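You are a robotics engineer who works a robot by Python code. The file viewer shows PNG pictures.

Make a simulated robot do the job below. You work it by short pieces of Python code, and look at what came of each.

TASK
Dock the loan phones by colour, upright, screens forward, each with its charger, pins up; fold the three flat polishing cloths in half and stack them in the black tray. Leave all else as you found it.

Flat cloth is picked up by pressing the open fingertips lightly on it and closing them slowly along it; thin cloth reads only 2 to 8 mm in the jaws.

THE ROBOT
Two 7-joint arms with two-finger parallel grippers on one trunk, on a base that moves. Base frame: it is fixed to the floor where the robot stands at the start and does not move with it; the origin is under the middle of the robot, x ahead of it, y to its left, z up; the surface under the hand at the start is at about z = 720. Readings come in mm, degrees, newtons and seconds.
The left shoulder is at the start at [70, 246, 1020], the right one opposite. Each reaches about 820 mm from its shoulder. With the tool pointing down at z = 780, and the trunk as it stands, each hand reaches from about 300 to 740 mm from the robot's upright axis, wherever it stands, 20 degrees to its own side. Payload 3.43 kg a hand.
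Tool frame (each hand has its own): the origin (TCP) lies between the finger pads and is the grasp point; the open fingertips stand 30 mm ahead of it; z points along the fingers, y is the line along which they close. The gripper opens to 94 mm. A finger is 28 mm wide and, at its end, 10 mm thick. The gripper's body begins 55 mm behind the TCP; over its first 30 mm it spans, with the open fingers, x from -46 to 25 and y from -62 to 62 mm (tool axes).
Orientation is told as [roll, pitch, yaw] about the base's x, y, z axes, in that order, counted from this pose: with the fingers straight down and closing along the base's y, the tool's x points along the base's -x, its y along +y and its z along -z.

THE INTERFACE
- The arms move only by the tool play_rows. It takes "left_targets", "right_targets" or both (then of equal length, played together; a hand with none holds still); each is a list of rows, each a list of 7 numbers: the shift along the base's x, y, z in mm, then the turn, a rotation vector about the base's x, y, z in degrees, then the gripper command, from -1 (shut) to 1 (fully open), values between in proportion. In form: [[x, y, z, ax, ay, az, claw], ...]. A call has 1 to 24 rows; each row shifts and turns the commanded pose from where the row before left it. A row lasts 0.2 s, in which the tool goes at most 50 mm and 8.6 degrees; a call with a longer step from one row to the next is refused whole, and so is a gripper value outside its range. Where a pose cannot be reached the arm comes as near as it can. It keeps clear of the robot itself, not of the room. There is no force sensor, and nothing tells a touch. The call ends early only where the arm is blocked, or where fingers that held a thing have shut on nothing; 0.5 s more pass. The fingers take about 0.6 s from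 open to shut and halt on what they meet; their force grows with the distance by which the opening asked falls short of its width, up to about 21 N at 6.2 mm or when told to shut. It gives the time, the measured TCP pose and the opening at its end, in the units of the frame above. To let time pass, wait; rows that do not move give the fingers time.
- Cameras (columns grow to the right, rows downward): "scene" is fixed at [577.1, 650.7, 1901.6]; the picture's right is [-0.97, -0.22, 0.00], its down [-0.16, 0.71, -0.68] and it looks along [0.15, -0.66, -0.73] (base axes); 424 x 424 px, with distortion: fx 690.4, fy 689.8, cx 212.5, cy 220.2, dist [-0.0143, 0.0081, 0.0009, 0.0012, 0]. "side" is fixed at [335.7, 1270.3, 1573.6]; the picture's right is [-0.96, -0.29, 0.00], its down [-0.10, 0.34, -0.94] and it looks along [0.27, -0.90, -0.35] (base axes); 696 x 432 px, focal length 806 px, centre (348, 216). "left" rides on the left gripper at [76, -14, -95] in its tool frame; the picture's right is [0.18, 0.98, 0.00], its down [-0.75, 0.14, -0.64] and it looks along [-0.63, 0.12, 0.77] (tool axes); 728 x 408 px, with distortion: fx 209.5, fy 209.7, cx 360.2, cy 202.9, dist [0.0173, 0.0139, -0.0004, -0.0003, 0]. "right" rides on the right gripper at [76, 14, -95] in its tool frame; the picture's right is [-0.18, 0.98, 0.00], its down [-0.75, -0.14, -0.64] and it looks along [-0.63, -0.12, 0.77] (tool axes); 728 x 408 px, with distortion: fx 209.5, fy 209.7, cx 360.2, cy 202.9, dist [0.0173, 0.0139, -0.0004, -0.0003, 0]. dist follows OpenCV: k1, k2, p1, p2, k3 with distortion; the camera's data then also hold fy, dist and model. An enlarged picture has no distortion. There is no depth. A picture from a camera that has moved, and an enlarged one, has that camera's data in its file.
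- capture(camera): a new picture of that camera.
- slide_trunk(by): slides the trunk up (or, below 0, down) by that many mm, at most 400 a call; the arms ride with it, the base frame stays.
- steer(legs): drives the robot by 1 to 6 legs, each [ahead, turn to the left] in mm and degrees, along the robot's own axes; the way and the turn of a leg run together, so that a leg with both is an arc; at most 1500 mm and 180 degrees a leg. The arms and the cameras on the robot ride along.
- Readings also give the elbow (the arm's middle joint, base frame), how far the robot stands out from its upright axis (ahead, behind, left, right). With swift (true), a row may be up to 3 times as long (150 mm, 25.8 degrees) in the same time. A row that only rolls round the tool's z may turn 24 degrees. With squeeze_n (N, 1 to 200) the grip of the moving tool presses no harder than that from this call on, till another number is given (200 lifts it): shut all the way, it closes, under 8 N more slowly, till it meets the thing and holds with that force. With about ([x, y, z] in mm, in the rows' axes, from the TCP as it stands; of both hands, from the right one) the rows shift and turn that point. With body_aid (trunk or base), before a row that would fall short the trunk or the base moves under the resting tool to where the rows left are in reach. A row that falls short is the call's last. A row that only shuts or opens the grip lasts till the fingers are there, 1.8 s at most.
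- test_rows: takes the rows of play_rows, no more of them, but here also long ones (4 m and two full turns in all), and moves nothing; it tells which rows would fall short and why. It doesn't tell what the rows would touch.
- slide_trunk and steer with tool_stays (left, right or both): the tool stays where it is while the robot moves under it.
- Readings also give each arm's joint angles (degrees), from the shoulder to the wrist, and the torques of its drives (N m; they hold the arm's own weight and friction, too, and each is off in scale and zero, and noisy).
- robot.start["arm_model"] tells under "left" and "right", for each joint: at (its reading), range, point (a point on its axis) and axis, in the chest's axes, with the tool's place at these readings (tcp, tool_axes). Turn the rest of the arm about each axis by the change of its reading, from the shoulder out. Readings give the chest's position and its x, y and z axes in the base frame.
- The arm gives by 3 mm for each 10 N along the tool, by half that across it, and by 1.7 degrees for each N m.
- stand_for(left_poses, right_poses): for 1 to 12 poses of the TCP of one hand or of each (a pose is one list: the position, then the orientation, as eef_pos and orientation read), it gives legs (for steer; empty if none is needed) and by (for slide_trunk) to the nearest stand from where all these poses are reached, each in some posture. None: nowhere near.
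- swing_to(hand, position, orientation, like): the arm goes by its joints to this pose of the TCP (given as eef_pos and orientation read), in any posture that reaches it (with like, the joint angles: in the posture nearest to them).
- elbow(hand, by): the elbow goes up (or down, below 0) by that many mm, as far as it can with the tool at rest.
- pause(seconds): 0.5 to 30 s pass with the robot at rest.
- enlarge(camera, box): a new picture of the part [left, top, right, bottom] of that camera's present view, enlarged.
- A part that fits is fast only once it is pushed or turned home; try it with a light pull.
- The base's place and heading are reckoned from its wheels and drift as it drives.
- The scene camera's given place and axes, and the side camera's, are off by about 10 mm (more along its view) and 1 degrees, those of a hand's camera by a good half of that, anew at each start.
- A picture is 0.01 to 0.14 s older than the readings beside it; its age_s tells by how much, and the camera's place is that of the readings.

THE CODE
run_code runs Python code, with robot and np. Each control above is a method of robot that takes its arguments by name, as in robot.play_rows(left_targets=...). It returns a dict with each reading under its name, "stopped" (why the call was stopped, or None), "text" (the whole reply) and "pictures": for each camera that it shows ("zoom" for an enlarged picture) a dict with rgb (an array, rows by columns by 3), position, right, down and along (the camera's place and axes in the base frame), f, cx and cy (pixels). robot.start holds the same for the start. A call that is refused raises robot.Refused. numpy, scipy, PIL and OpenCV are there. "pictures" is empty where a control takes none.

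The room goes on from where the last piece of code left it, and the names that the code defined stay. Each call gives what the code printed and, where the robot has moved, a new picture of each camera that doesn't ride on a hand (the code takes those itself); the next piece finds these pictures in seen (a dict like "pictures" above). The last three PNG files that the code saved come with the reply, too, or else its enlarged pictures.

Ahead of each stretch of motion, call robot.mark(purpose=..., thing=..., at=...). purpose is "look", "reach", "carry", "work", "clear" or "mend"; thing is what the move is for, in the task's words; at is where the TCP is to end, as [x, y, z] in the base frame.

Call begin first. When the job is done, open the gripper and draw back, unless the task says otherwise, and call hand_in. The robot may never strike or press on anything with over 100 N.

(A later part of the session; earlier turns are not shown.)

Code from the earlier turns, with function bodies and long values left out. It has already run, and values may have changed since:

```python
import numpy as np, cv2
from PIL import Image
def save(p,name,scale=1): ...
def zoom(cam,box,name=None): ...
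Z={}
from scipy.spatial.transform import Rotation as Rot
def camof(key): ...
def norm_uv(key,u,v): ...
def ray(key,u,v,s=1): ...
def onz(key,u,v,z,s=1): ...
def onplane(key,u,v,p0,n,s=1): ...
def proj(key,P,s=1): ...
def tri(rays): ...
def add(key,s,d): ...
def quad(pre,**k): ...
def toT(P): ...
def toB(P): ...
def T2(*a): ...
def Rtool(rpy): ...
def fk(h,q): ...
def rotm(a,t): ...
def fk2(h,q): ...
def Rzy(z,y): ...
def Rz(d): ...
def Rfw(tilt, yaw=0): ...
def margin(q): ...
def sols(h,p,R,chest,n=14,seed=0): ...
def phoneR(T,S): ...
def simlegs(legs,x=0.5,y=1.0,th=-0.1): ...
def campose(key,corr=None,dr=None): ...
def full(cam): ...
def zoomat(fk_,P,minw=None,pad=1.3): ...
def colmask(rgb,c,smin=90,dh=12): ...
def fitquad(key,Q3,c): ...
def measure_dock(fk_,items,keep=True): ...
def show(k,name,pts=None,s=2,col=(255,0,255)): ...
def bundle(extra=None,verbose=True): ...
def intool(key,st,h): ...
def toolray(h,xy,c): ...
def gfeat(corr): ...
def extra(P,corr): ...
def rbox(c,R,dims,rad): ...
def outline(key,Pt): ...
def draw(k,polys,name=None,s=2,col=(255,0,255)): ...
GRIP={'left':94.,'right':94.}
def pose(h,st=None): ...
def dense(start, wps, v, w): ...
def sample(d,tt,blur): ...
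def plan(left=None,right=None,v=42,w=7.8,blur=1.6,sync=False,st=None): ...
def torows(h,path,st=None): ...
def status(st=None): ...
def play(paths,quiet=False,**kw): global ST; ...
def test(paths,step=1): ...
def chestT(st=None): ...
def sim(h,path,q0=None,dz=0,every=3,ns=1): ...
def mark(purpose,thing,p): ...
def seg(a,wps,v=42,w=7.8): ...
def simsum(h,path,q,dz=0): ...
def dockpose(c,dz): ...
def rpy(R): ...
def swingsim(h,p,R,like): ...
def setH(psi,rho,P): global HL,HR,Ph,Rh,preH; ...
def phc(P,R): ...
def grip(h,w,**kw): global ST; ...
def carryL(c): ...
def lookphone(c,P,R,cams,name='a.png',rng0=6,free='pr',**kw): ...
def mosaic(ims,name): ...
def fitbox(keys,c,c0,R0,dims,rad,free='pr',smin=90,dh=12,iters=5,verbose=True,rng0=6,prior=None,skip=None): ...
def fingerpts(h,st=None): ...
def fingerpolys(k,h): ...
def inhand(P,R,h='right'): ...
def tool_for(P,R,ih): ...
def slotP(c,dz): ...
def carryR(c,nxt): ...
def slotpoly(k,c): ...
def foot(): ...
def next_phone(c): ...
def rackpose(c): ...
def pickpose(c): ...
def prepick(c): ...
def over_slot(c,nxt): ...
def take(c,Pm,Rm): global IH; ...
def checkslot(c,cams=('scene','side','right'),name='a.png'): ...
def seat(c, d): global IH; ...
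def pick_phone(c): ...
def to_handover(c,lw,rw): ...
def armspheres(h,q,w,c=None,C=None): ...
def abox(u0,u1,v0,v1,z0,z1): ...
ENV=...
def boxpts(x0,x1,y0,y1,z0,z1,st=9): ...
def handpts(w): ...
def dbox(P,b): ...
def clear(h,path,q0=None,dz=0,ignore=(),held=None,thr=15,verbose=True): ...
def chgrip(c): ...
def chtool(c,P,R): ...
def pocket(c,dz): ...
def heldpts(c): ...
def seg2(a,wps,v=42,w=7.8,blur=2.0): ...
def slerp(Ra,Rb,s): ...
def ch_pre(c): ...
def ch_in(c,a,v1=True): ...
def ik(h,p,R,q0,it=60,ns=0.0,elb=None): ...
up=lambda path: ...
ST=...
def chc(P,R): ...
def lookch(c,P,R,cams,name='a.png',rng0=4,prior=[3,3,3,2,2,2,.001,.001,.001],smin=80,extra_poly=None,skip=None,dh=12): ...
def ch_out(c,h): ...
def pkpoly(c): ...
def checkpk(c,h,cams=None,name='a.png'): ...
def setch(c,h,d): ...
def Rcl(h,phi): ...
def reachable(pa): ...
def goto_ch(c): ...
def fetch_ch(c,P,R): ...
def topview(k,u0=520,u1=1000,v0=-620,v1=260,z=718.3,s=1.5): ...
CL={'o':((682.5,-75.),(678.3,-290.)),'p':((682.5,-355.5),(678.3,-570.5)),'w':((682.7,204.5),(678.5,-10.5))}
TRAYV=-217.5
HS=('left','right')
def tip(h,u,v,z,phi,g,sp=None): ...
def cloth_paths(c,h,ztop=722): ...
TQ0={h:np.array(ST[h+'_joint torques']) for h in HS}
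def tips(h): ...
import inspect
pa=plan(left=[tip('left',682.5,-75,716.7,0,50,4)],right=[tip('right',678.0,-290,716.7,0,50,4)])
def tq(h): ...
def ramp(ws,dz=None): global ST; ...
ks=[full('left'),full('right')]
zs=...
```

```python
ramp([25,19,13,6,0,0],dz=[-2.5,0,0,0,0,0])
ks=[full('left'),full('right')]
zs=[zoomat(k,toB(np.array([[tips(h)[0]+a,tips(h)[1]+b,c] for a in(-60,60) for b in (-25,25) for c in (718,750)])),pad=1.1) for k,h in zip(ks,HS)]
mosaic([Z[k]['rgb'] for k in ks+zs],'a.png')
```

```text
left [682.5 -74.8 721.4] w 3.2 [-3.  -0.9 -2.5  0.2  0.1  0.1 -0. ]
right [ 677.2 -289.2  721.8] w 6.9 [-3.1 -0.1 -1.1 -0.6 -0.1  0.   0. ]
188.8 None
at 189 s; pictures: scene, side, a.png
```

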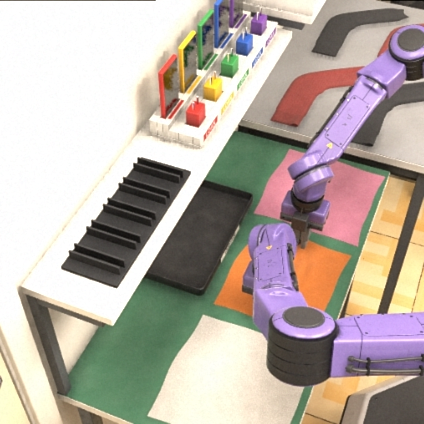

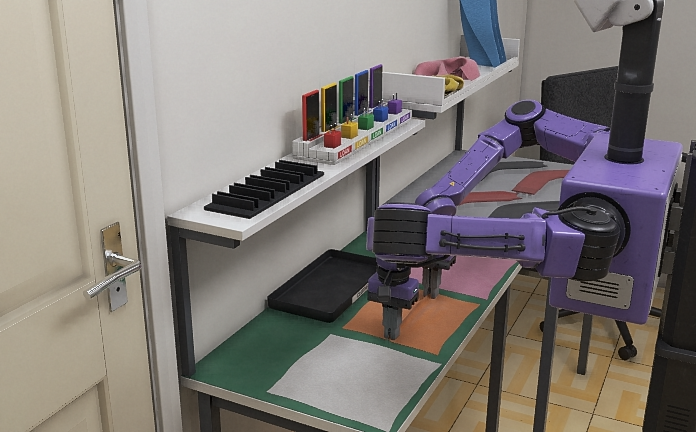

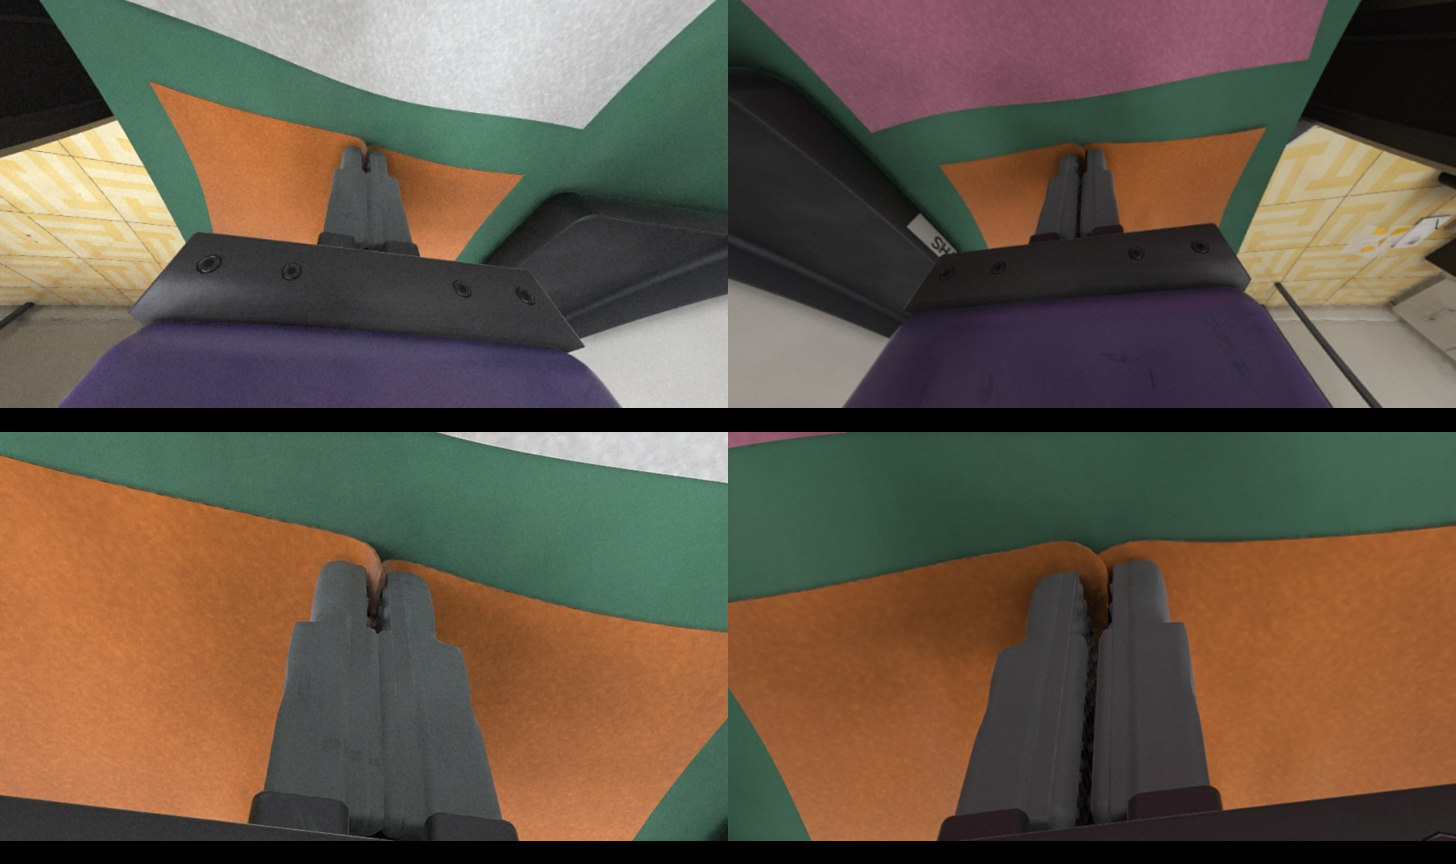

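```python
def play2(paths,corr=None,quiet=False,**kw):
    # as play, with a first-row correction (measured minus commanded, table frame)
    global ST
    n=len(next(iter(paths.values()))); rows={h:torows(h,p) for h,p in paths.items()}; k=int(np.ceil(n/24)); m=int(np.ceil(n/k))
    if corr:
        for h in corr:
            d=toB(np.array(corr[h],float))
            for i in range(3): rows[h][0][i]+=float(d[i])
    for i in range(0,n,m):
        ST=robot.play_rows(**{h+'_targets':r[i:i+m] for h,r in rows.items()},**kw)
        for h in paths: GRIP[h]=paths[h][min(n,i+m)-1][2]
        if ST['stopped']: print('STOPPED',ST['text'][:600]); break
    for h,p in paths.items():
        q,Q=pose(h); e=q-p[-1][0]; a=np.degrees(Rot.from_matrix(Q@p[-1][1].T).as_rotvec())
        if not quiet: print(h,n,'rows; error',e,np.round(a,2).tolist())
    if not quiet: status()
    return not ST['stopped']
P={h:cloth_paths('o',h) for h in HS}
pa=plan(left=P['left'][0],right=P['right'][0])
print(len(pa['left']))
mark('work','orange polishing cloth (fold in half)',P['left'][0][-1][0])
if reachable(pa): play2(pa,corr={'left':[0,0,2.4],'right':[0,0,2.6]})
ks=[full('left'),full('right')]
kS=full('side'); kz=zoomat(kS,toB(np.array([[a,b,c] for a in(600,780) for b in (-320,-40) for c in (715,900)])),pad=1.1)
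mosaic([Z[k]['rgb'] for k in ks+[kz]],'a.png')
```

```text
10
left 10 rows; error [ 0.1  0.1 -1.5] [-0.1, 0.4, -0.16]
right 10 rows; error [ 1.   0.  -1.9] [0.2, 0.6, 0.14]
left [679.8 -74.9 892.5] z [0.252, -0.002, -0.968] y [0.968, -0.002, 0.252] w 2.1 q [116, 39, 66, 120, -66, -84, 13] elb [ 516.  230. 1158.]
right [ 676.5 -290.   892.1] z [0.249, 0.004, -0.969] y [-0.969, -0.001, -0.249] w 2.1 q [116, 42, 66, 123, 64, 86, 145] elb [ 521. -600. 1153.]
t 191.3 chest z 1061.8 stopped None
at 192 s; pictures: scene, side, a.png
```

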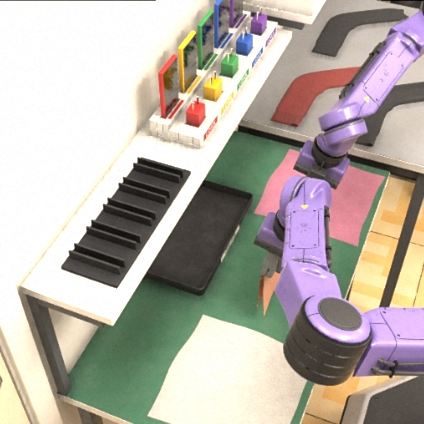

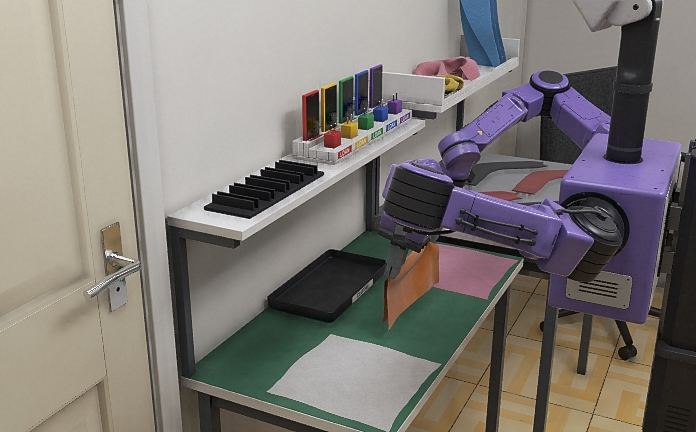

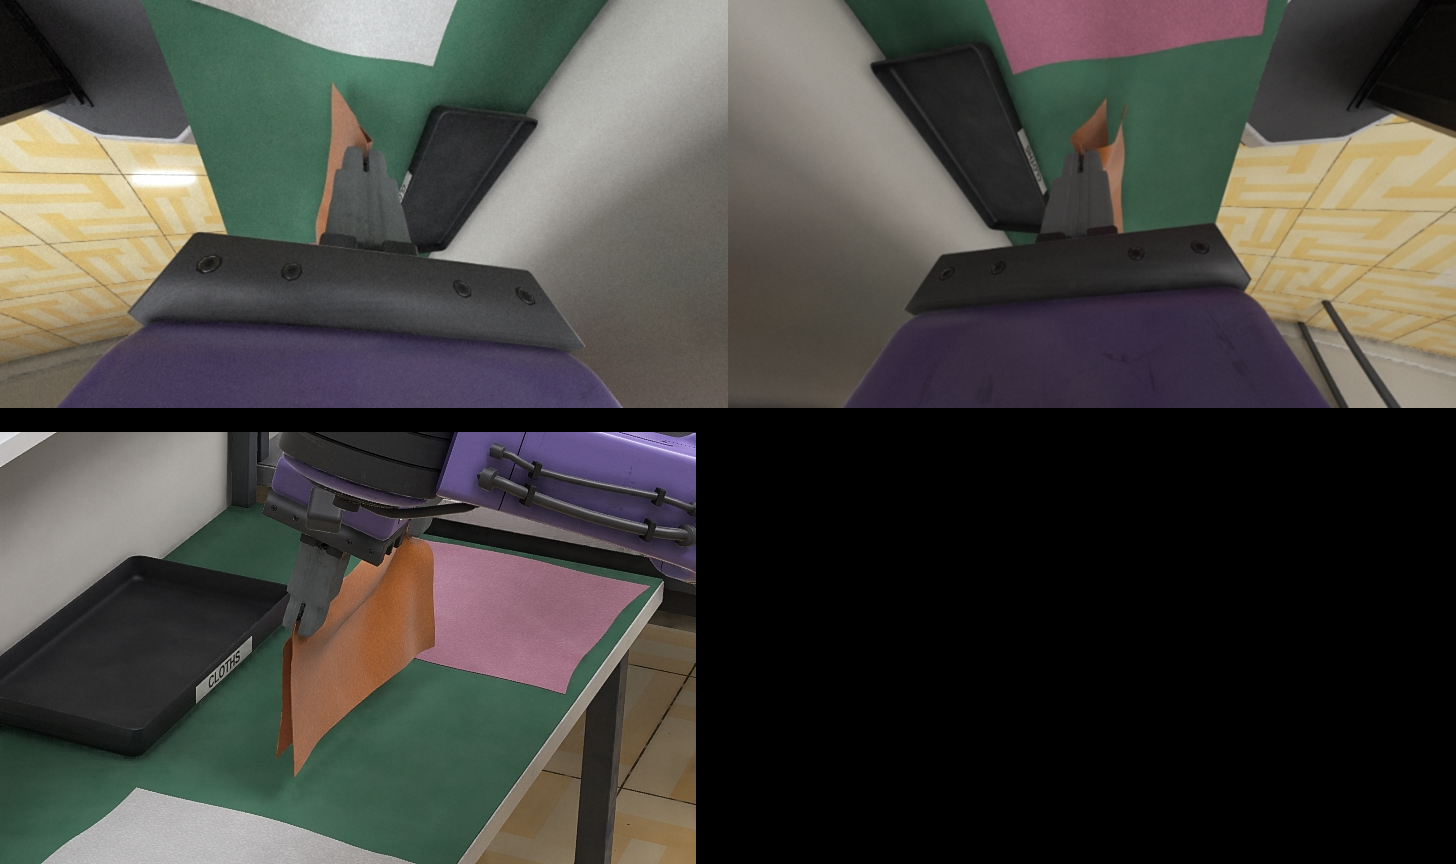

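```python
zs=[zoomat(k,toB(np.array([[tips(h)[0]+a,tips(h)[1]+s*b,c] for a in(-30,30) for b in (0,35) for c in (735,865)])),pad=1.1) for k,h,s in zip(ks,HS,(1,-1))]
kC=full('scene'); kc=zoomat(kC,toB(np.array([[a,b,c] for a in(660,720) for b in (-80,-40) for c in (735,870)])),pad=1.1)
ks2=zoomat(kS,toB(np.array([[a,b,c] for a in(660,720) for b in (-80,-40) for c in (735,870)])),pad=1.1)
print(zs,kc,ks2,kz)
mosaic([Z[k]['rgb'] for k in zs+[ks2,kc]],'a.png')
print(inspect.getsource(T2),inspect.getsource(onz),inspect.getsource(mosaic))
```

```text
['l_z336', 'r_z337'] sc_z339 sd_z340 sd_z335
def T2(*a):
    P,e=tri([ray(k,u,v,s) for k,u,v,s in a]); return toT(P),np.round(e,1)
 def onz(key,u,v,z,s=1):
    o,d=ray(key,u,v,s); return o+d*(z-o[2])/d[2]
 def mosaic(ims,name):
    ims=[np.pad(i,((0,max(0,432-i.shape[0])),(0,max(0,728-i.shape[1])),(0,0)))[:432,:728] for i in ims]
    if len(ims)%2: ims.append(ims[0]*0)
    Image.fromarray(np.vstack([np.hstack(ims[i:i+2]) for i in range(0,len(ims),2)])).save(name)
at 193 s; pictures: a.png
```

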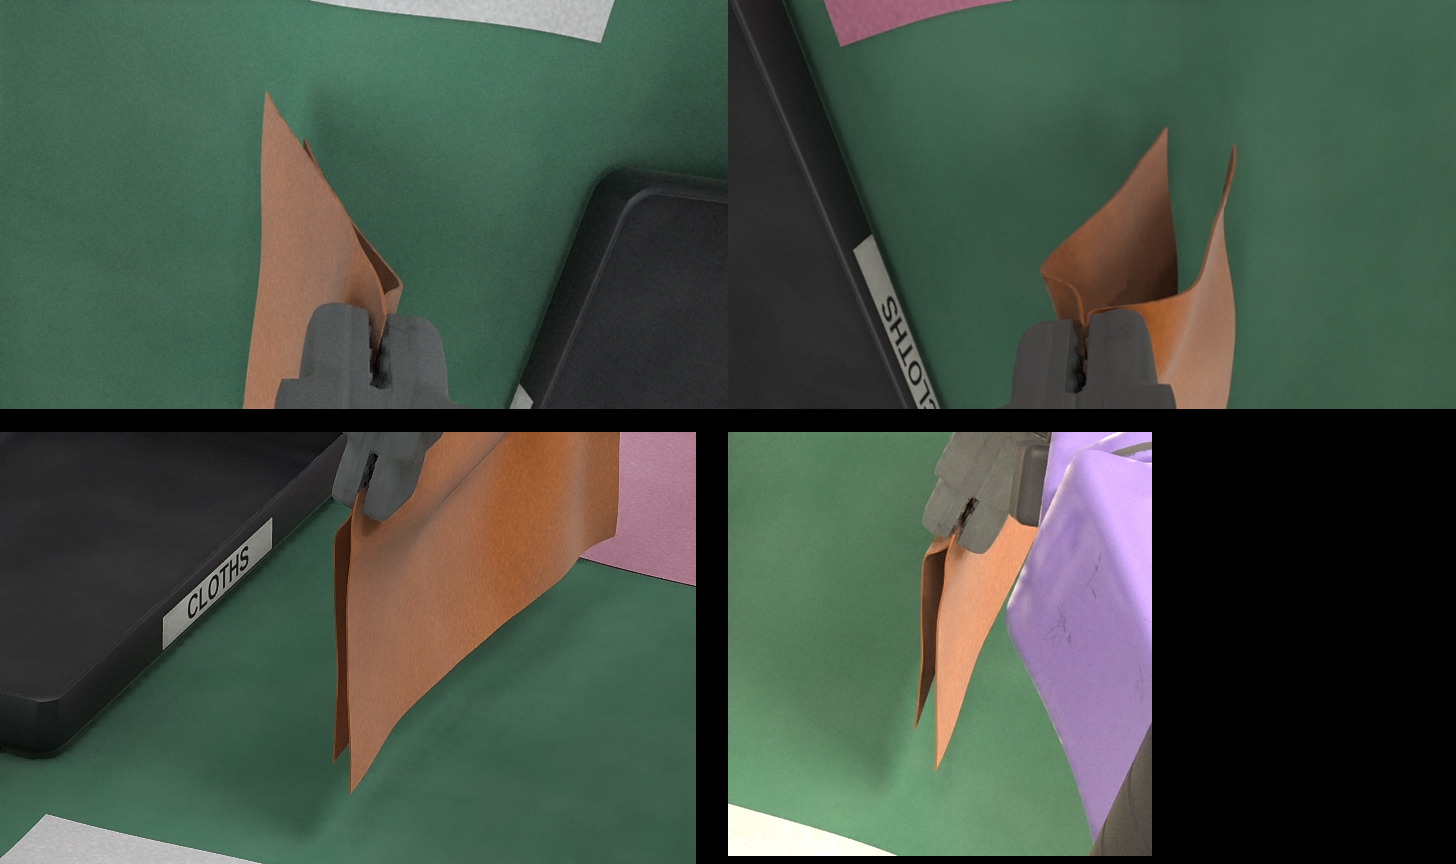

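```python
print('near-left',T2(('l_z336',267,92,1),('sd_z340',351,793-432,1),('sc_z339',936-728,770-432,1)))
print('far-left',T2(('l_z336',305,138,1),('sd_z340',334,763-432,1),('sc_z339',916-728,728-432,1)))
print('near-right',T2(('r_z337',1235-728,144,1),('sd_z340',615,537-432,1)))
for z in (740,750,760): print(z,toT(onz('r_z337',1166-728,128,z)),toT(onz('r_z337',1235-728,144,z)))
print([tips(h) for h in HS])
```

```text
near-left (array([684.2, -51.7, 744.5]), array([0.4, 0.3, 0.3]))
far-left (array([695.9, -61.6, 750.1]), array([0.5, 0.3, 0.3]))
near-right (array([ 668.6, -298.8,  751. ]), array([0.1, 0.1]))
740 [ 690.9 -302.6  740. ] [ 670.1 -295.6  740. ]
750 [ 688.6 -305.2  750. ] [ 668.7 -298.5  750. ]
760 [ 686.3 -307.8  760. ] [ 667.2 -301.4  760. ]
[array([687.4, -75. , 863.5]), array([ 684. , -289.8,  863. ])]
at 193 s; pictures: none, as the robot has not moved
```

```python
VT={'left':TRAYV-3+107.5,'right':TRAYV-3-107.5}
def over_path(h,z=866): return [tip(h,790,VT[h],z+6,50,0,28),tip(h,955,VT[h],z,60,0,26)]
pa=plan(left=over_path('left'),right=over_path('right'),blur=2.2)
print(len(pa['left']))
for h in HS: print(h,clear(h,pa[h],thr=25))
mark('carry','orange polishing cloth',pa['left'][-1][0])
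ok=reachable(pa); print(ok)
```

```text
14
  left 14 rows; min [ 103.   17.   59.   83. -128.  -84.   13.] max [116.  39.  66. 121. -66. -59.  35.] dq 10.0 err 0.0
     close: [('shelf', 'wrist', 20, 13)]
left [ 102.7   17.2   58.7   82.9 -127.7  -59.5   25.1]
  right 14 rows; min [ 78.  39.  66.  92.   5.  67. 145.] max [116.  50.  92. 127.  64.  86. 157.] dq 11.0 err 0.0
     close: [('shelf', 'wrist', 20, 13)]
right [ 77.9  38.7  92.   91.8   4.9  66.5 147.2]
True
at 193 s; pictures: scene, side
```

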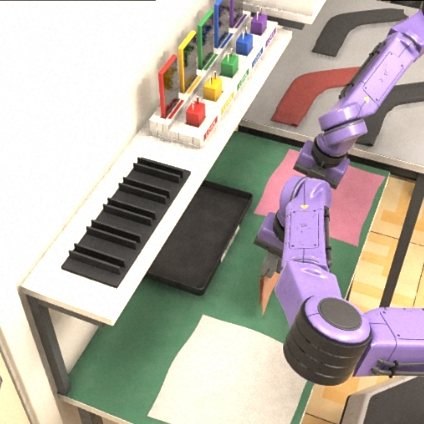

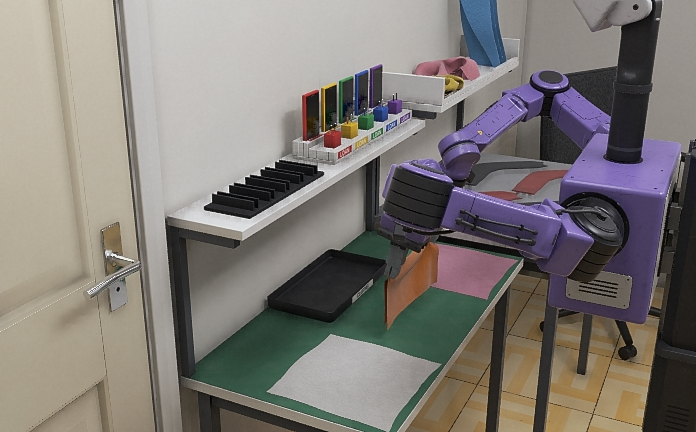

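```python
def over_path(h,z=852): return [tip(h,790,VT[h],874,50,0,28),tip(h,860,VT[h],max(868,z),57,0,26),tip(h,950,VT[h],z,61,0,22)]
pa=plan(left=over_path('left'),right=over_path('right'),blur=2.2)
for h in HS: clear(h,pa[h],thr=35)
mark('carry','orange polishing cloth',pa['left'][-1][0])
if reachable(pa): play2(pa)
def look_tray(zlo=720,zhi=865,u0=900,u1=990):
    global ks,kS,zs,kz
    ks=[full('left'),full('right')]
    zs=[zoomat(k,toB(np.array([[a,tips(h)[1]+s*b,c] for a in(u0,u1) for b in (0,45) for c in (zlo,zhi)])),pad=1.1) for k,h,s in zip(ks,HS,(1,-1))]
    kS=full('side'); kz=zoomat(kS,toB(np.array([[a,b,c] for a in(820,990) for b in (-370,-60) for c in (718,zhi)])),pad=1.05)
    mosaic([Z[k]['rgb'] for k in ks+zs],'a.png'); save(Z[kz],'b.png',1.5); print(ks,zs,kz)
look_tray()
```

```text
left 14 rows; min [ 102.   17.   57.   84. -131.  -84.   13.] max [116.  39.  66. 121. -66. -60.  36.] dq 10.0 err 0.0
     close: []
  right 14 rows; min [ 74.  39.  65.  93.   1.  66. 145.] max [116.  50.  94. 127.  64.  86. 158.] dq 11.0 err 0.0
     close: []
left 14 rows; error [0.4 0.1 0.1] [0.1, -0.1, -0.06]
right 14 rows; error [-0.2 -0.3  0.1] [0.1, -0.1, -0.06]
left [ 924.2 -112.9  866.6] z [0.875, -0.0, -0.483] y [0.483, -0.002, 0.875] w 2.1 q [100, 18, 60, 84, -132, -61, 28] elb [ 577.  135. 1096.]
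right [ 923.6 -328.3  866.6] z [0.875, -0.0, -0.483] y [-0.483, 0.002, -0.875] w 2.1 q [88, 38, 76, 93, 6, 62, 161] elb [ 552. -580. 1046.]
t 196.1 chest z 1061.1 stopped None
['l_f341', 'r_f342'] ['l_z343', 'r_z344'] sd_z346
at 197 s; pictures: scene, side, a.png, b.png
```

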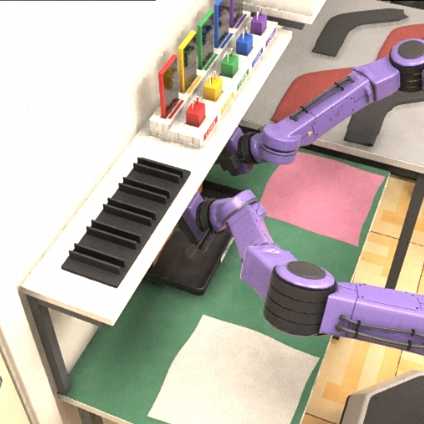

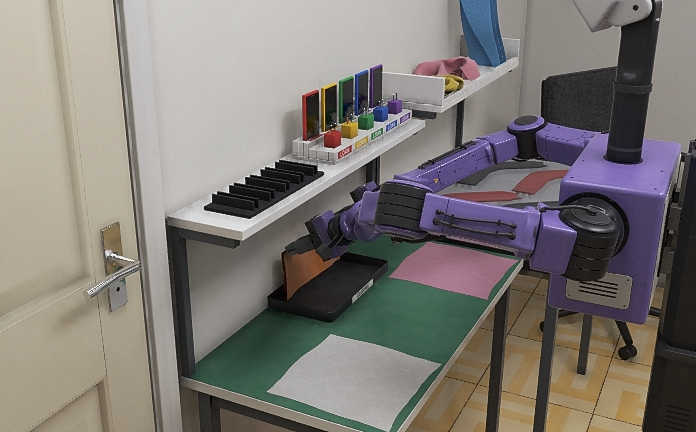

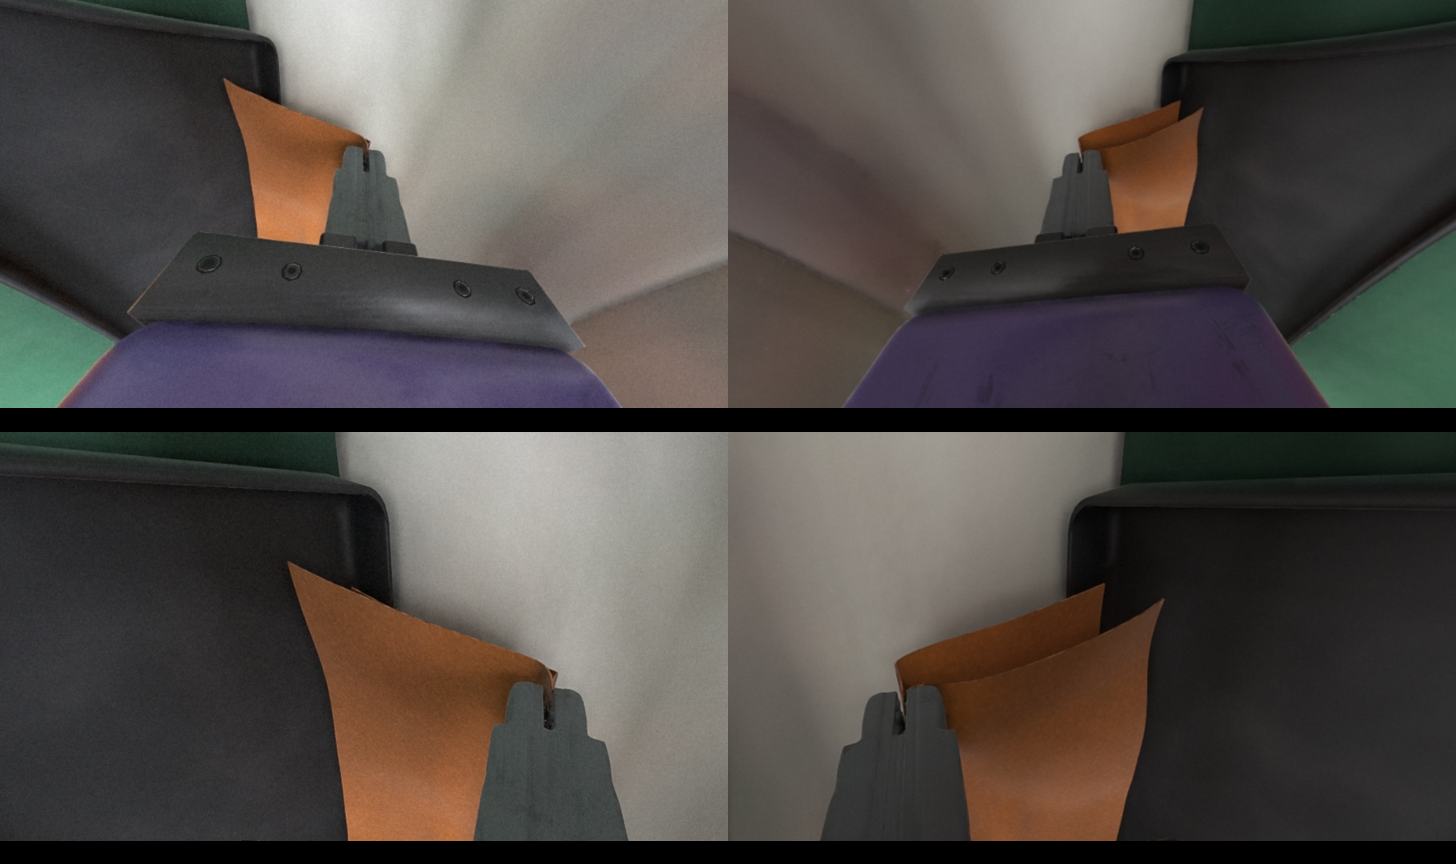

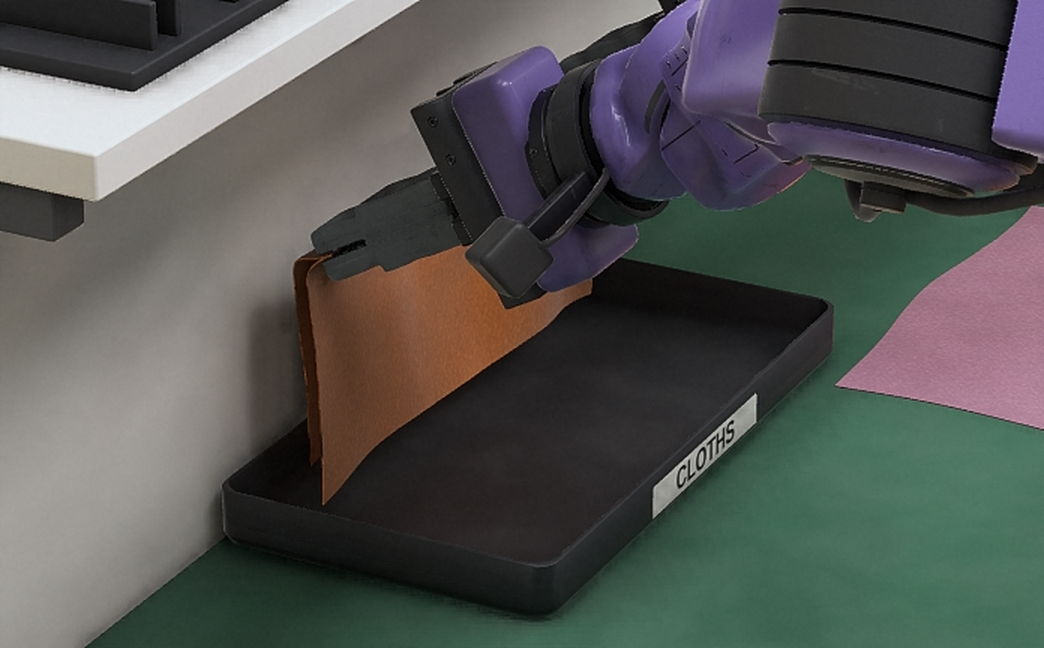

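```python
print('near-left',T2(('l_z343',288,562-432,1),('sd_z346',324,505,1.5)))
print('far-left',T2(('l_z343',351,586-432,1),('sd_z346',312,466,1.5)))
print('near-right',T2(('r_z344',1164-728,598-432,1),('sd_z346',592,293,1.5)))
for z in (735,740,745): print(z,toT(onz('r_z344',1104-728,583-432,z)))
# tray floor corners / rim
for z in (720,723): print('floor corner L',toT(onz('l_z343',338,502-432,z)),'R',toT(onz('r_z344',1115-728,508-432,z)))
print('rim far-left',T2(('l_z343',381,492-432,1),('sd_z346',224,486,1.5)))
print(ENV)
```

```text
near-left (array([947.5, -90.4, 733.4]), array([0.4, 0.4]))
far-left (array([959. , -96.2, 749.4]), array([2.2, 2.2]))
near-right (array([ 942. , -338.1,  740.3]), array([2., 2.]))
735 [ 979.1 -336.7  735. ]
740 [ 974.5 -338.7  740. ]
745 [ 969.9 -340.8  745. ]
floor corner L [984.8 -72.6 720. ] R [ 990.2 -361.9  720. ]
floor corner L [982.3 -72.1 723. ] R [ 987.5 -362.6  723. ]
rim far-left (array([983.3, -63.9, 747.1]), array([0.3, 0.3]))
{'table': (array([ 766.5, -178. ,  703.9]), array([[1., 0., 0.],
       [0., 1., 0.],
       [0., 0., 1.]]), array([223.5, 425. ,  13.9])), 'wall': (array([1045.,    0., 1250.]), array([[1., 0., 0.],
       [0., 1., 0.],
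       [0., 0., 1.]]), array([  55., 2000., 1250.])), 'shelf': (array([ 904.5, -178. , 1038. ]), array([[1., 0., 0.],
       [0., 1., 0.],
       [0., 0., 1.]]), array([ 85.5, 425. ,  10. ])), 'brR': (array([ 917.5, -589. , 1015.5]), array([[1., 0., 0.],
       [0., 1., 0.],
       [0., 0., 1.]]), array([72.5, 14. , 12.5])), 'brL': (array([ 917.5,  231.5, 1015.5]), array([[1., 0., 0.],
       [0., 1., 0.],
       [0., 0., 1.]]), array([72.5, 13.5, 12.5])), 'postR': (array([ 977. , -589. ,  872.5]), array([[1., 0., 0.],
       [0., 1., 0.],
       [0., 0., 1.]]), array([ 13. ,  14. , 155.5])), 'postL': (array([977. , 231.5, 872.5]), array([[1., 0., 0.],
       [0., 1., 0.],
       [0., 0., 1.]]), array([ 13. ,  13.5, 155.5])), 'nbtable': (array([  709. , -1052.5,   723.5]), array([[1., 0., 0.],
       [0., 1., 0.],
       [0., 0., 1.]]), array([281. , 447.5,  33.5])), 'sock': (array([  695. , -1012.5,   759. ]), array([[1., 0., 0.],
       [0., 1., 0.],
       [0., 0., 1.]]), array([215. , 387.5,   9. ])), 'nbshelf': (array([  887.5, -1055. ,  1114. ]), array([[1., 0., 0.],
       [0., 1., 0.],
       [0., 0., 1.]]), array([102.5, 445. ,  46. ])), 'nbbr': (array([ 899. , -632.5, 1058.5]), array([[1., 0., 0.],
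       [0., 1., 0.],
       [0., 0., 1.]]), array([91. , 17.5, 11.5])), 'nbpost': (array([ 975. , -631. ,  913.5]), array([[1., 0., 0.],
       [0., 1., 0.],
       [0., 0., 1.]]), array([ 15. ,  19. , 156.5])), 'dockF': (array([ 888.5, -364.5, 1062.8]), array([[1., 0., 0.],
       [0., 1., 0.],
       [0., 0., 1.]]), array([ 33.5, 217.5,  14.8])), 'dockB': (array([ 942. , -364.5, 1069.1]), array([[1., 0., 0.],
       [0., 1., 0.],
       [0., 0., 1.]]), array([ 20. , 217.5,  21.1])), 'phones': (array([ 938.5, -364.5, 1140. ]), array([[1., 0., 0.],
       [0., 1., 0.],
       [0., 0., 1.]]), array([  6.5, 201.5,  50. ])), 'rack': (array([ 897.5,   54. , 1061. ]), array([[1., 0., 0.],
       [0., 1., 0.],
       [0., 0., 1.]]), array([ 50.5, 141. ,  13. ])), 'trayF': (array([ 824. , -218. ,  730.5]), array([[1., 0., 0.],
       [0., 1., 0.],
       [0., 0., 1.]]), array([  3. , 155. ,  13.5])), 'trayB': (array([ 987. , -218. ,  730.5]), array([[1., 0., 0.],
       [0., 1., 0.],
       [0., 0., 1.]]), array([  3. , 155. ,  13.5])), 'trayL': (array([903. , -65. , 730.5]), array([[1., 0., 0.],
       [0., 1., 0.],
       [0., 0., 1.]]), array([87. ,  3. , 13.5])), 'trayR': (array([ 903. , -371. ,  730.5]), array([[1., 0., 0.],
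       [0., 1., 0.],
       [0., 0., 1.]]), array([87. ,  3. , 13.5])), 'dy': (array([ 886.6, -280.3, 1082.8]), array([[1., 0., 0.],
       [0., 1., 0.],
       [0., 0., 1.]]), array([12.6, 17.8, 24.5])), 'dpy': (array([ 886.6, -280.3, 1116.3]), array([[1., 0., 0.],
       [0., 1., 0.],
       [0., 0., 1.]]), array([ 2. , 11.5,  9.5])), 'dr': (array([ 886.6, -196.2, 1082.8]), array([[1., 0., 0.],
       [0., 1., 0.],
       [0., 0., 1.]]), array([12.6, 17.8, 24.5])), 'dpr': (array([ 886.6, -196.2, 1116.3]), array([[1., 0., 0.],
       [0., 1., 0.],
       [0., 0., 1.]]), array([ 2. , 11.5,  9.5])), 'db': (array([ 886.6, -448.6, 1082.8]), array([[1., 0., 0.],
       [0., 1., 0.],
       [0., 0., 1.]]), array([12.6, 17.8, 24.5])), 'dpb': (array([ 886.6, -448.6, 1116.3]), array([[1., 0., 0.],
       [0., 1., 0.],
       [0., 0., 1.]]), array([ 2. , 11.5,  9.5])), 'dg': (array([ 886.6, -364.4, 1082.8]), array([[1., 0., 0.],
       [0., 1., 0.],
       [0., 0., 1.]]), array([12.6, 17.8, 24.5])), 'dpg': (array([ 886.6, -364.4, 1116.3]), array([[1., 0., 0.],
       [0., 1., 0.],
       [0., 0., 1.]]), array([ 2. , 11.5,  9.5])), 'dp': (array([ 886.6, -532.7, 1082.8]), array([[1., 0., 0.],
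       [0., 1., 0.],
       [0., 0., 1.]]), array([12.6, 17.8, 24.5])), 'dpp': (array([ 886.6, -532.7, 1116.3]), array([[1., 0., 0.],
       [0., 1., 0.],
       [0., 0., 1.]]), array([ 2. , 11.5,  9.5])), 'tray0': (array([ 905.5, -218. ,  719. ]), array([[1., 0., 0.],
       [0., 1., 0.],
       [0., 0., 1.]]), array([ 84.5, 155. ,   2. ]))}
at 197 s; pictures: none, as the robot has not moved
```

```python
for n in ('trayF','trayB','trayL','trayR'):
    c_,R_,e_=ENV[n]; ENV[n]=(np.array([c_[0],c_[1],732.]),R_,np.array([e_[0],e_[1],15.]))
def down_path(h,dz=0):
    v=VT[h]
    return [tip(h,957,v,844+dz,61,0,9),tip(h,971,v,840+dz,61,0,9),tip(h,971,v,838+dz,61,0,-1),tip(h,952,v,822+dz,60,0,12),tip(h,915,v,788+dz,53,0,14),tip(h,882,v,758+dz,42,0,14),tip(h,864,v,746+dz*.7,34,0,10),tip(h,856,v,743+dz*.5,30,0,7)]
pa=plan(left=down_path('left'),right=down_path('right'),blur=1.4)
print(len(pa['left']))
for h in HS:
    clear(h,pa[h],thr=30)
    p,R,g=pa[h][-1]; print([round(dbox(p+handpts(w)@R.T,ENV['trayF']).min(),1) for w in (2,12,16)])
print(reachable(pa))
print(np.round([p+30*R[:,2] for p,R,g in pa['left']])[:,[0,2]].tolist())
```

```text
17
  left 17 rows; min [  99.   14.   52.   77. -132.  -61.    7.] max [102.  18.  60.  87. -94. -56.  31.] dq 7.0 err 0.0
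     close: [('trayF', 'hand', 13, 16), ('wall', 'hand', 15, 3), ('tray0', 'hand', 17, 16), ('table', 'hand', 20, 16)]
[np.float64(12.6), np.float64(7.9), np.float64(6.2)]
  right 17 rows; min [ 63.  36.  76.  86.  -1.  62. 126.] max [ 88.  40. 101.  96.  21.  83. 161.] dq 4.0 err 0.0
     close: [('trayF', 'hand', 13, 16), ('wall', 'hand', 15, 3), ('tray0', 'hand', 17, 16), ('table', 'hand', 20, 16), ('trayR', 'hand', 26, 14)]
[np.float64(12.6), np.float64(7.9), np.float64(6.2)]
True
[[952.0, 850.0], [958.0, 845.0], [965.0, 842.0], [970.0, 839.0], [968.0, 836.0], [960.0, 829.0], [951.0, 821.0], [940.0, 811.0], [930.0, 802.0], [919.0, 792.0], [909.0, 782.0], [898.0, 772.0], [886.0, 762.0], [876.0, 754.0], [866.0, 748.0], [859.0, 744.0], [856.0, 743.0]]
at 197 s; pictures: scene, side
```

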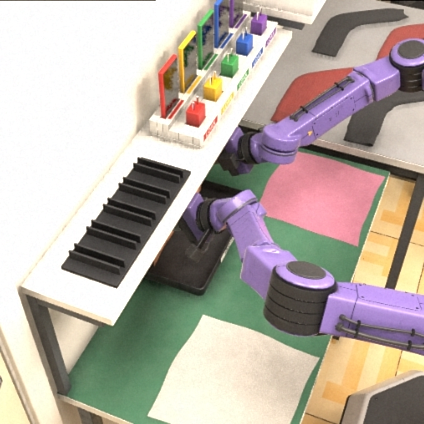

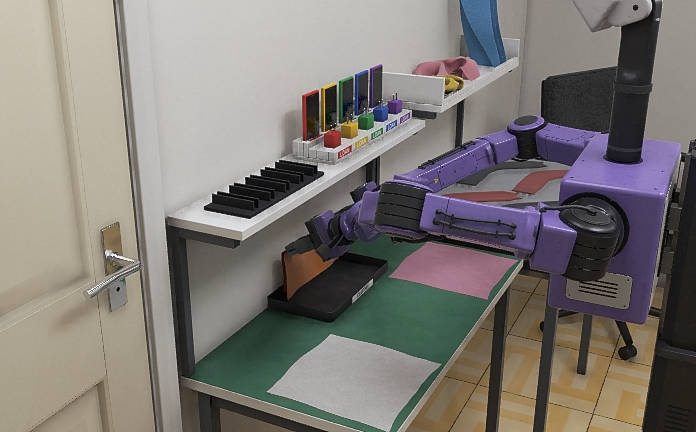

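```python
mark('carry','orange polishing cloth',pa['left'][-1][0])
play2(pa)
look_tray(720,760,830,990)
```

```text
left 17 rows; error [ 0.4 -0.6  0.6] [0.2, 0.1, 0.04]
right 17 rows; error [ 0.3 -0.9  0.1] [-0.0, 0.1, 0.14]
left [ 841.4 -113.6  769.6] z [0.498, 0.003, -0.867] y [0.867, -0.001, 0.498] w 2.1 q [98, 18, 59, 85, -96, -62, 7] elb [ 578.  136. 1083.]
right [ 841.3 -328.9  769.1] z [0.498, 0.001, -0.867] y [-0.867, -0.002, -0.498] w 2.1 q [84, 39, 77, 94, 36, 71, 139] elb [ 549. -583. 1029.]
t 200.7 chest z 1059.8 stopped None
['l_f347', 'r_f348'] ['l_z349', 'r_z350'] sd_z352
at 201 s; pictures: scene, side, a.png, b.png
```

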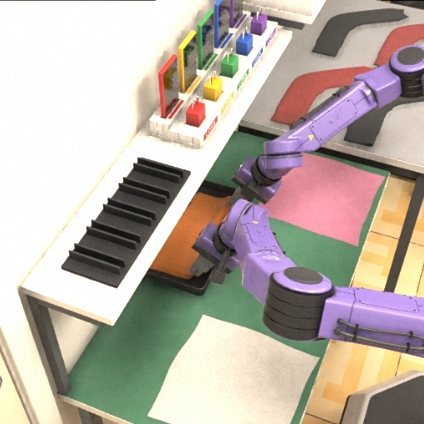

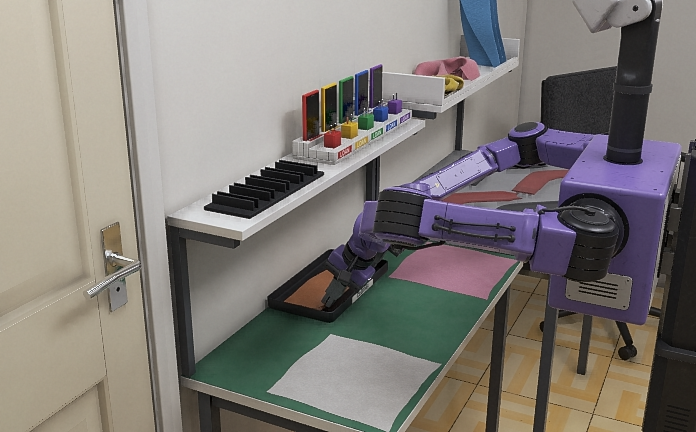

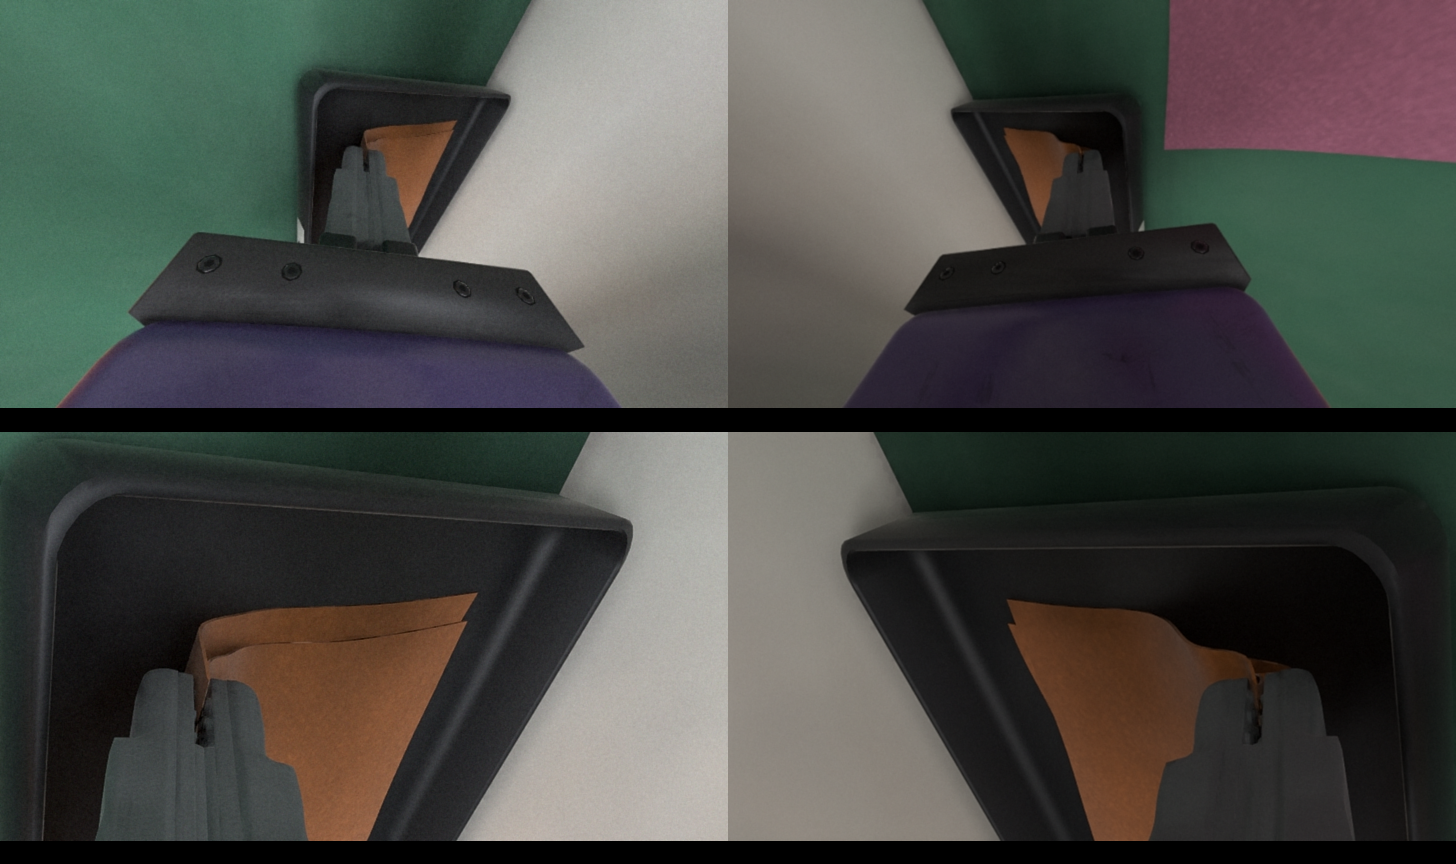

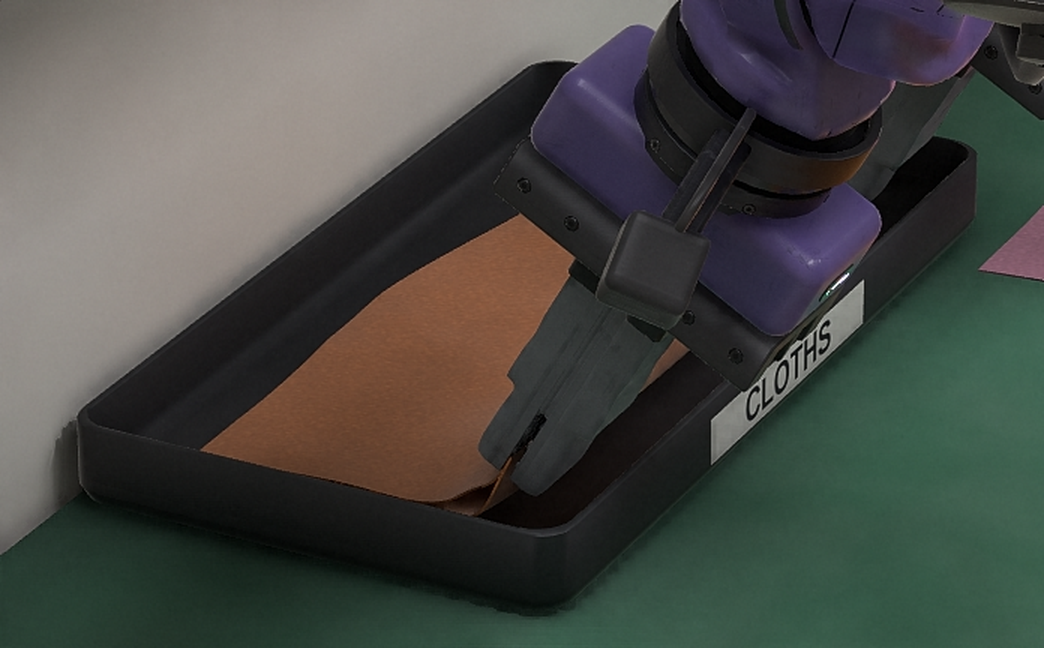

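```python
def out_path(h):
    p,R=pose(h); return [(p-R[:,2]*1,R,15,-1),(p-R[:,2]*20+[0,0,3],R,15,12),(p-R[:,2]*50+[0,0,4],R,18,22)]
def to_cloth(c,h):
    u,v=CL[c][HS.index(h)]
    return [tip(h,u+25,v+(12 if c=='p' else -12),778,4,50,38),tip(h,u,v,748,0,50,22),tip(h,u,v,728,0,50,12),tip(h,u,v,718.8,0,50,4.5)]
pa=plan(left=out_path('left')+to_cloth('p','left'),right=out_path('right')+to_cloth('p','right'),blur=1.4)
print(len(pa['left']))
for h in HS: clear(h,pa[h],thr=30)
print(reachable(pa))
print(np.round([[*(p+30*R[:,2]),g] for p,R,g in pa['right']]).tolist())
kC=full('scene'); kc=zoomat(kC,toB(np.array([[a,b,719] for a in(540,820) for b in (-600,-320)])),pad=1.05)
im=topview(kc,530,830,-610,-310,720.5,2.5)
for (u,v) in CL['p']:
    for du in (-25,25): cv2.rectangle(im,(int((-310-v-14)*2.5),int((830-u-du-(10 if du>0 else 0))*2.5)),(int((-310-v+14)*2.5),int((830-u-du+(10 if du<0 else 0))*2.5)),(0,0,255),1)
Image.fromarray(im).save('a.png')
```

```text
18
  left 18 rows; min [ 83. -19.  59.  54. -96. -91.   7.] max [104.  20.  75.  94. -55. -62.  11.] dq 7.0 err 0.0
     close: [('table', 'hand', 1, 17), ('trayF', 'hand', 7, 1), ('tray0', 'hand', 17, 0)]
  right 18 rows; min [83. 39. 75. 94. 34. 71. 94.] max [ 90.  81.  83. 111.  58.  91. 139.] dq 7.0 err 0.0
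     close: [('table', 'hand', 1, 17), ('trayF', 'hand', 6, 1), ('tray0', 'hand', 16, 0), ('nbtable', 'hand', 20, 14), ('trayR', 'hand', 25, 1)]
True
[[856.0, -329.0, 743.0, 4.0], [854.0, -329.0, 748.0, 15.0], [849.0, -329.0, 758.0, 15.0], [841.0, -329.0, 773.0, 16.0], [829.0, -337.0, 787.0, 18.0], [812.0, -365.0, 788.0, 23.0], [793.0, -398.0, 786.0, 28.0], [774.0, -432.0, 784.0, 32.0], [755.0, -466.0, 782.0, 37.0], [736.0, -500.0, 781.0, 42.0], [717.0, -533.0, 779.0, 46.0], [700.0, -558.0, 772.0, 50.0], [686.0, -567.0, 757.0, 50.0], [679.0, -570.0, 743.0, 50.0], [678.0, -570.0, 732.0, 50.0], [678.0, -570.0, 725.0, 50.0], [678.0, -570.0, 720.0, 50.0], [678.0, -570.0, 719.0, 50.0]]
at 201 s; pictures: scene, side, a.png
```

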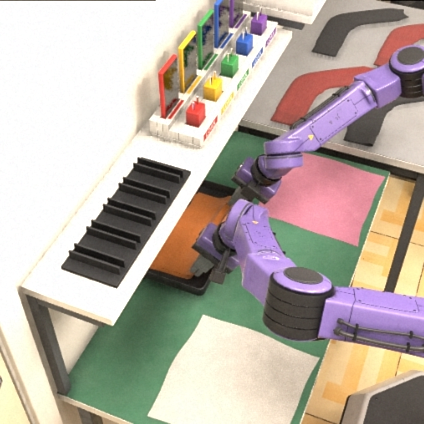

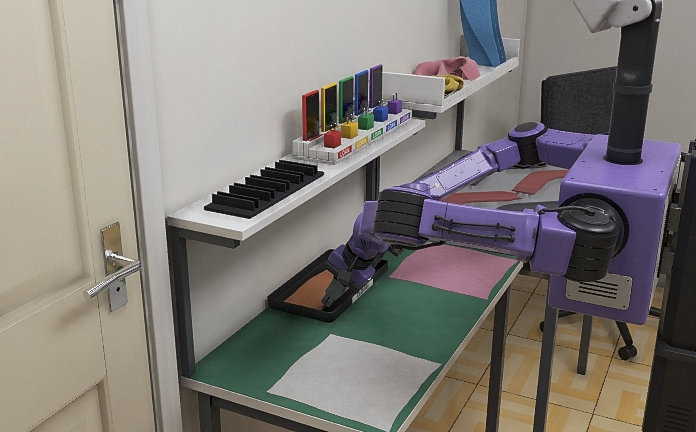

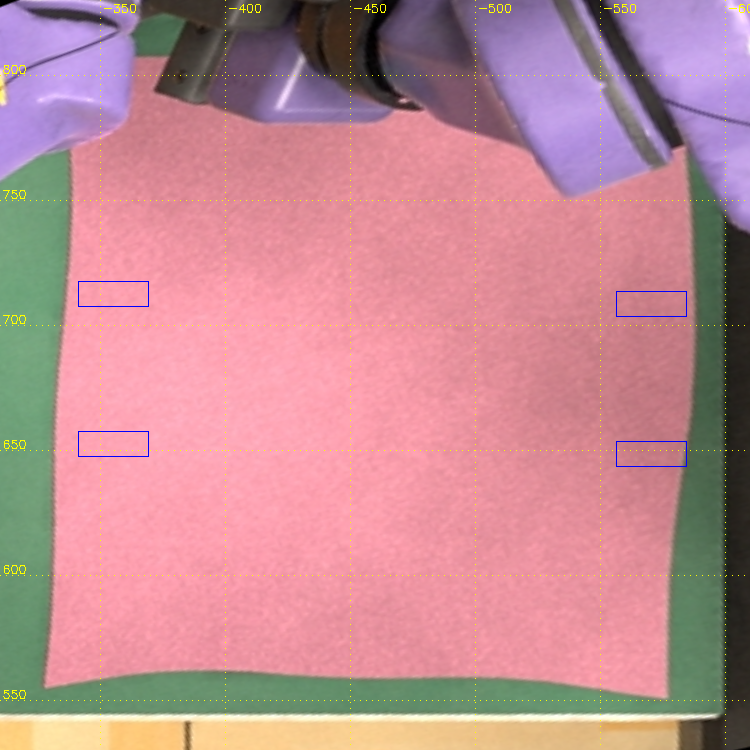

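```python
CL['p']=((682.0,-354.0),(678.3,-566.5))
pa=plan(left=out_path('left'),right=out_path('right'),blur=1.0)
mark('clear','orange polishing cloth',pa['left'][-1][0])
ok=reachable(pa) and play2(pa)
look_tray(720,735,830,990)
```

```text
left 6 rows; error [-0.2  0.9 -0.5] [0.0, -0.1, -0.0]
right 6 rows; error [ 0.5  0.4 -0.2] [-0.0, -0.0, -0.0]
left [ 816.3 -112.9  816.4] z [0.5, 0.003, -0.866] y [0.866, -0.001, 0.5] w 18.4 q [104, 22, 61, 95, -93, -67, 10] elb [ 569.  155. 1114.]
right [ 816.9 -328.5  816.2] z [0.498, 0.001, -0.867] y [-0.867, -0.002, -0.498] w 18.4 q [90, 43, 78, 103, 36, 77, 139] elb [ 539. -601. 1054.]
t 202.5 chest z 1061.4 stopped None
['l_f355', 'r_f356'] ['l_z357', 'r_z358'] sd_z360
at 203 s; pictures: scene, side, a.png, b.png
```

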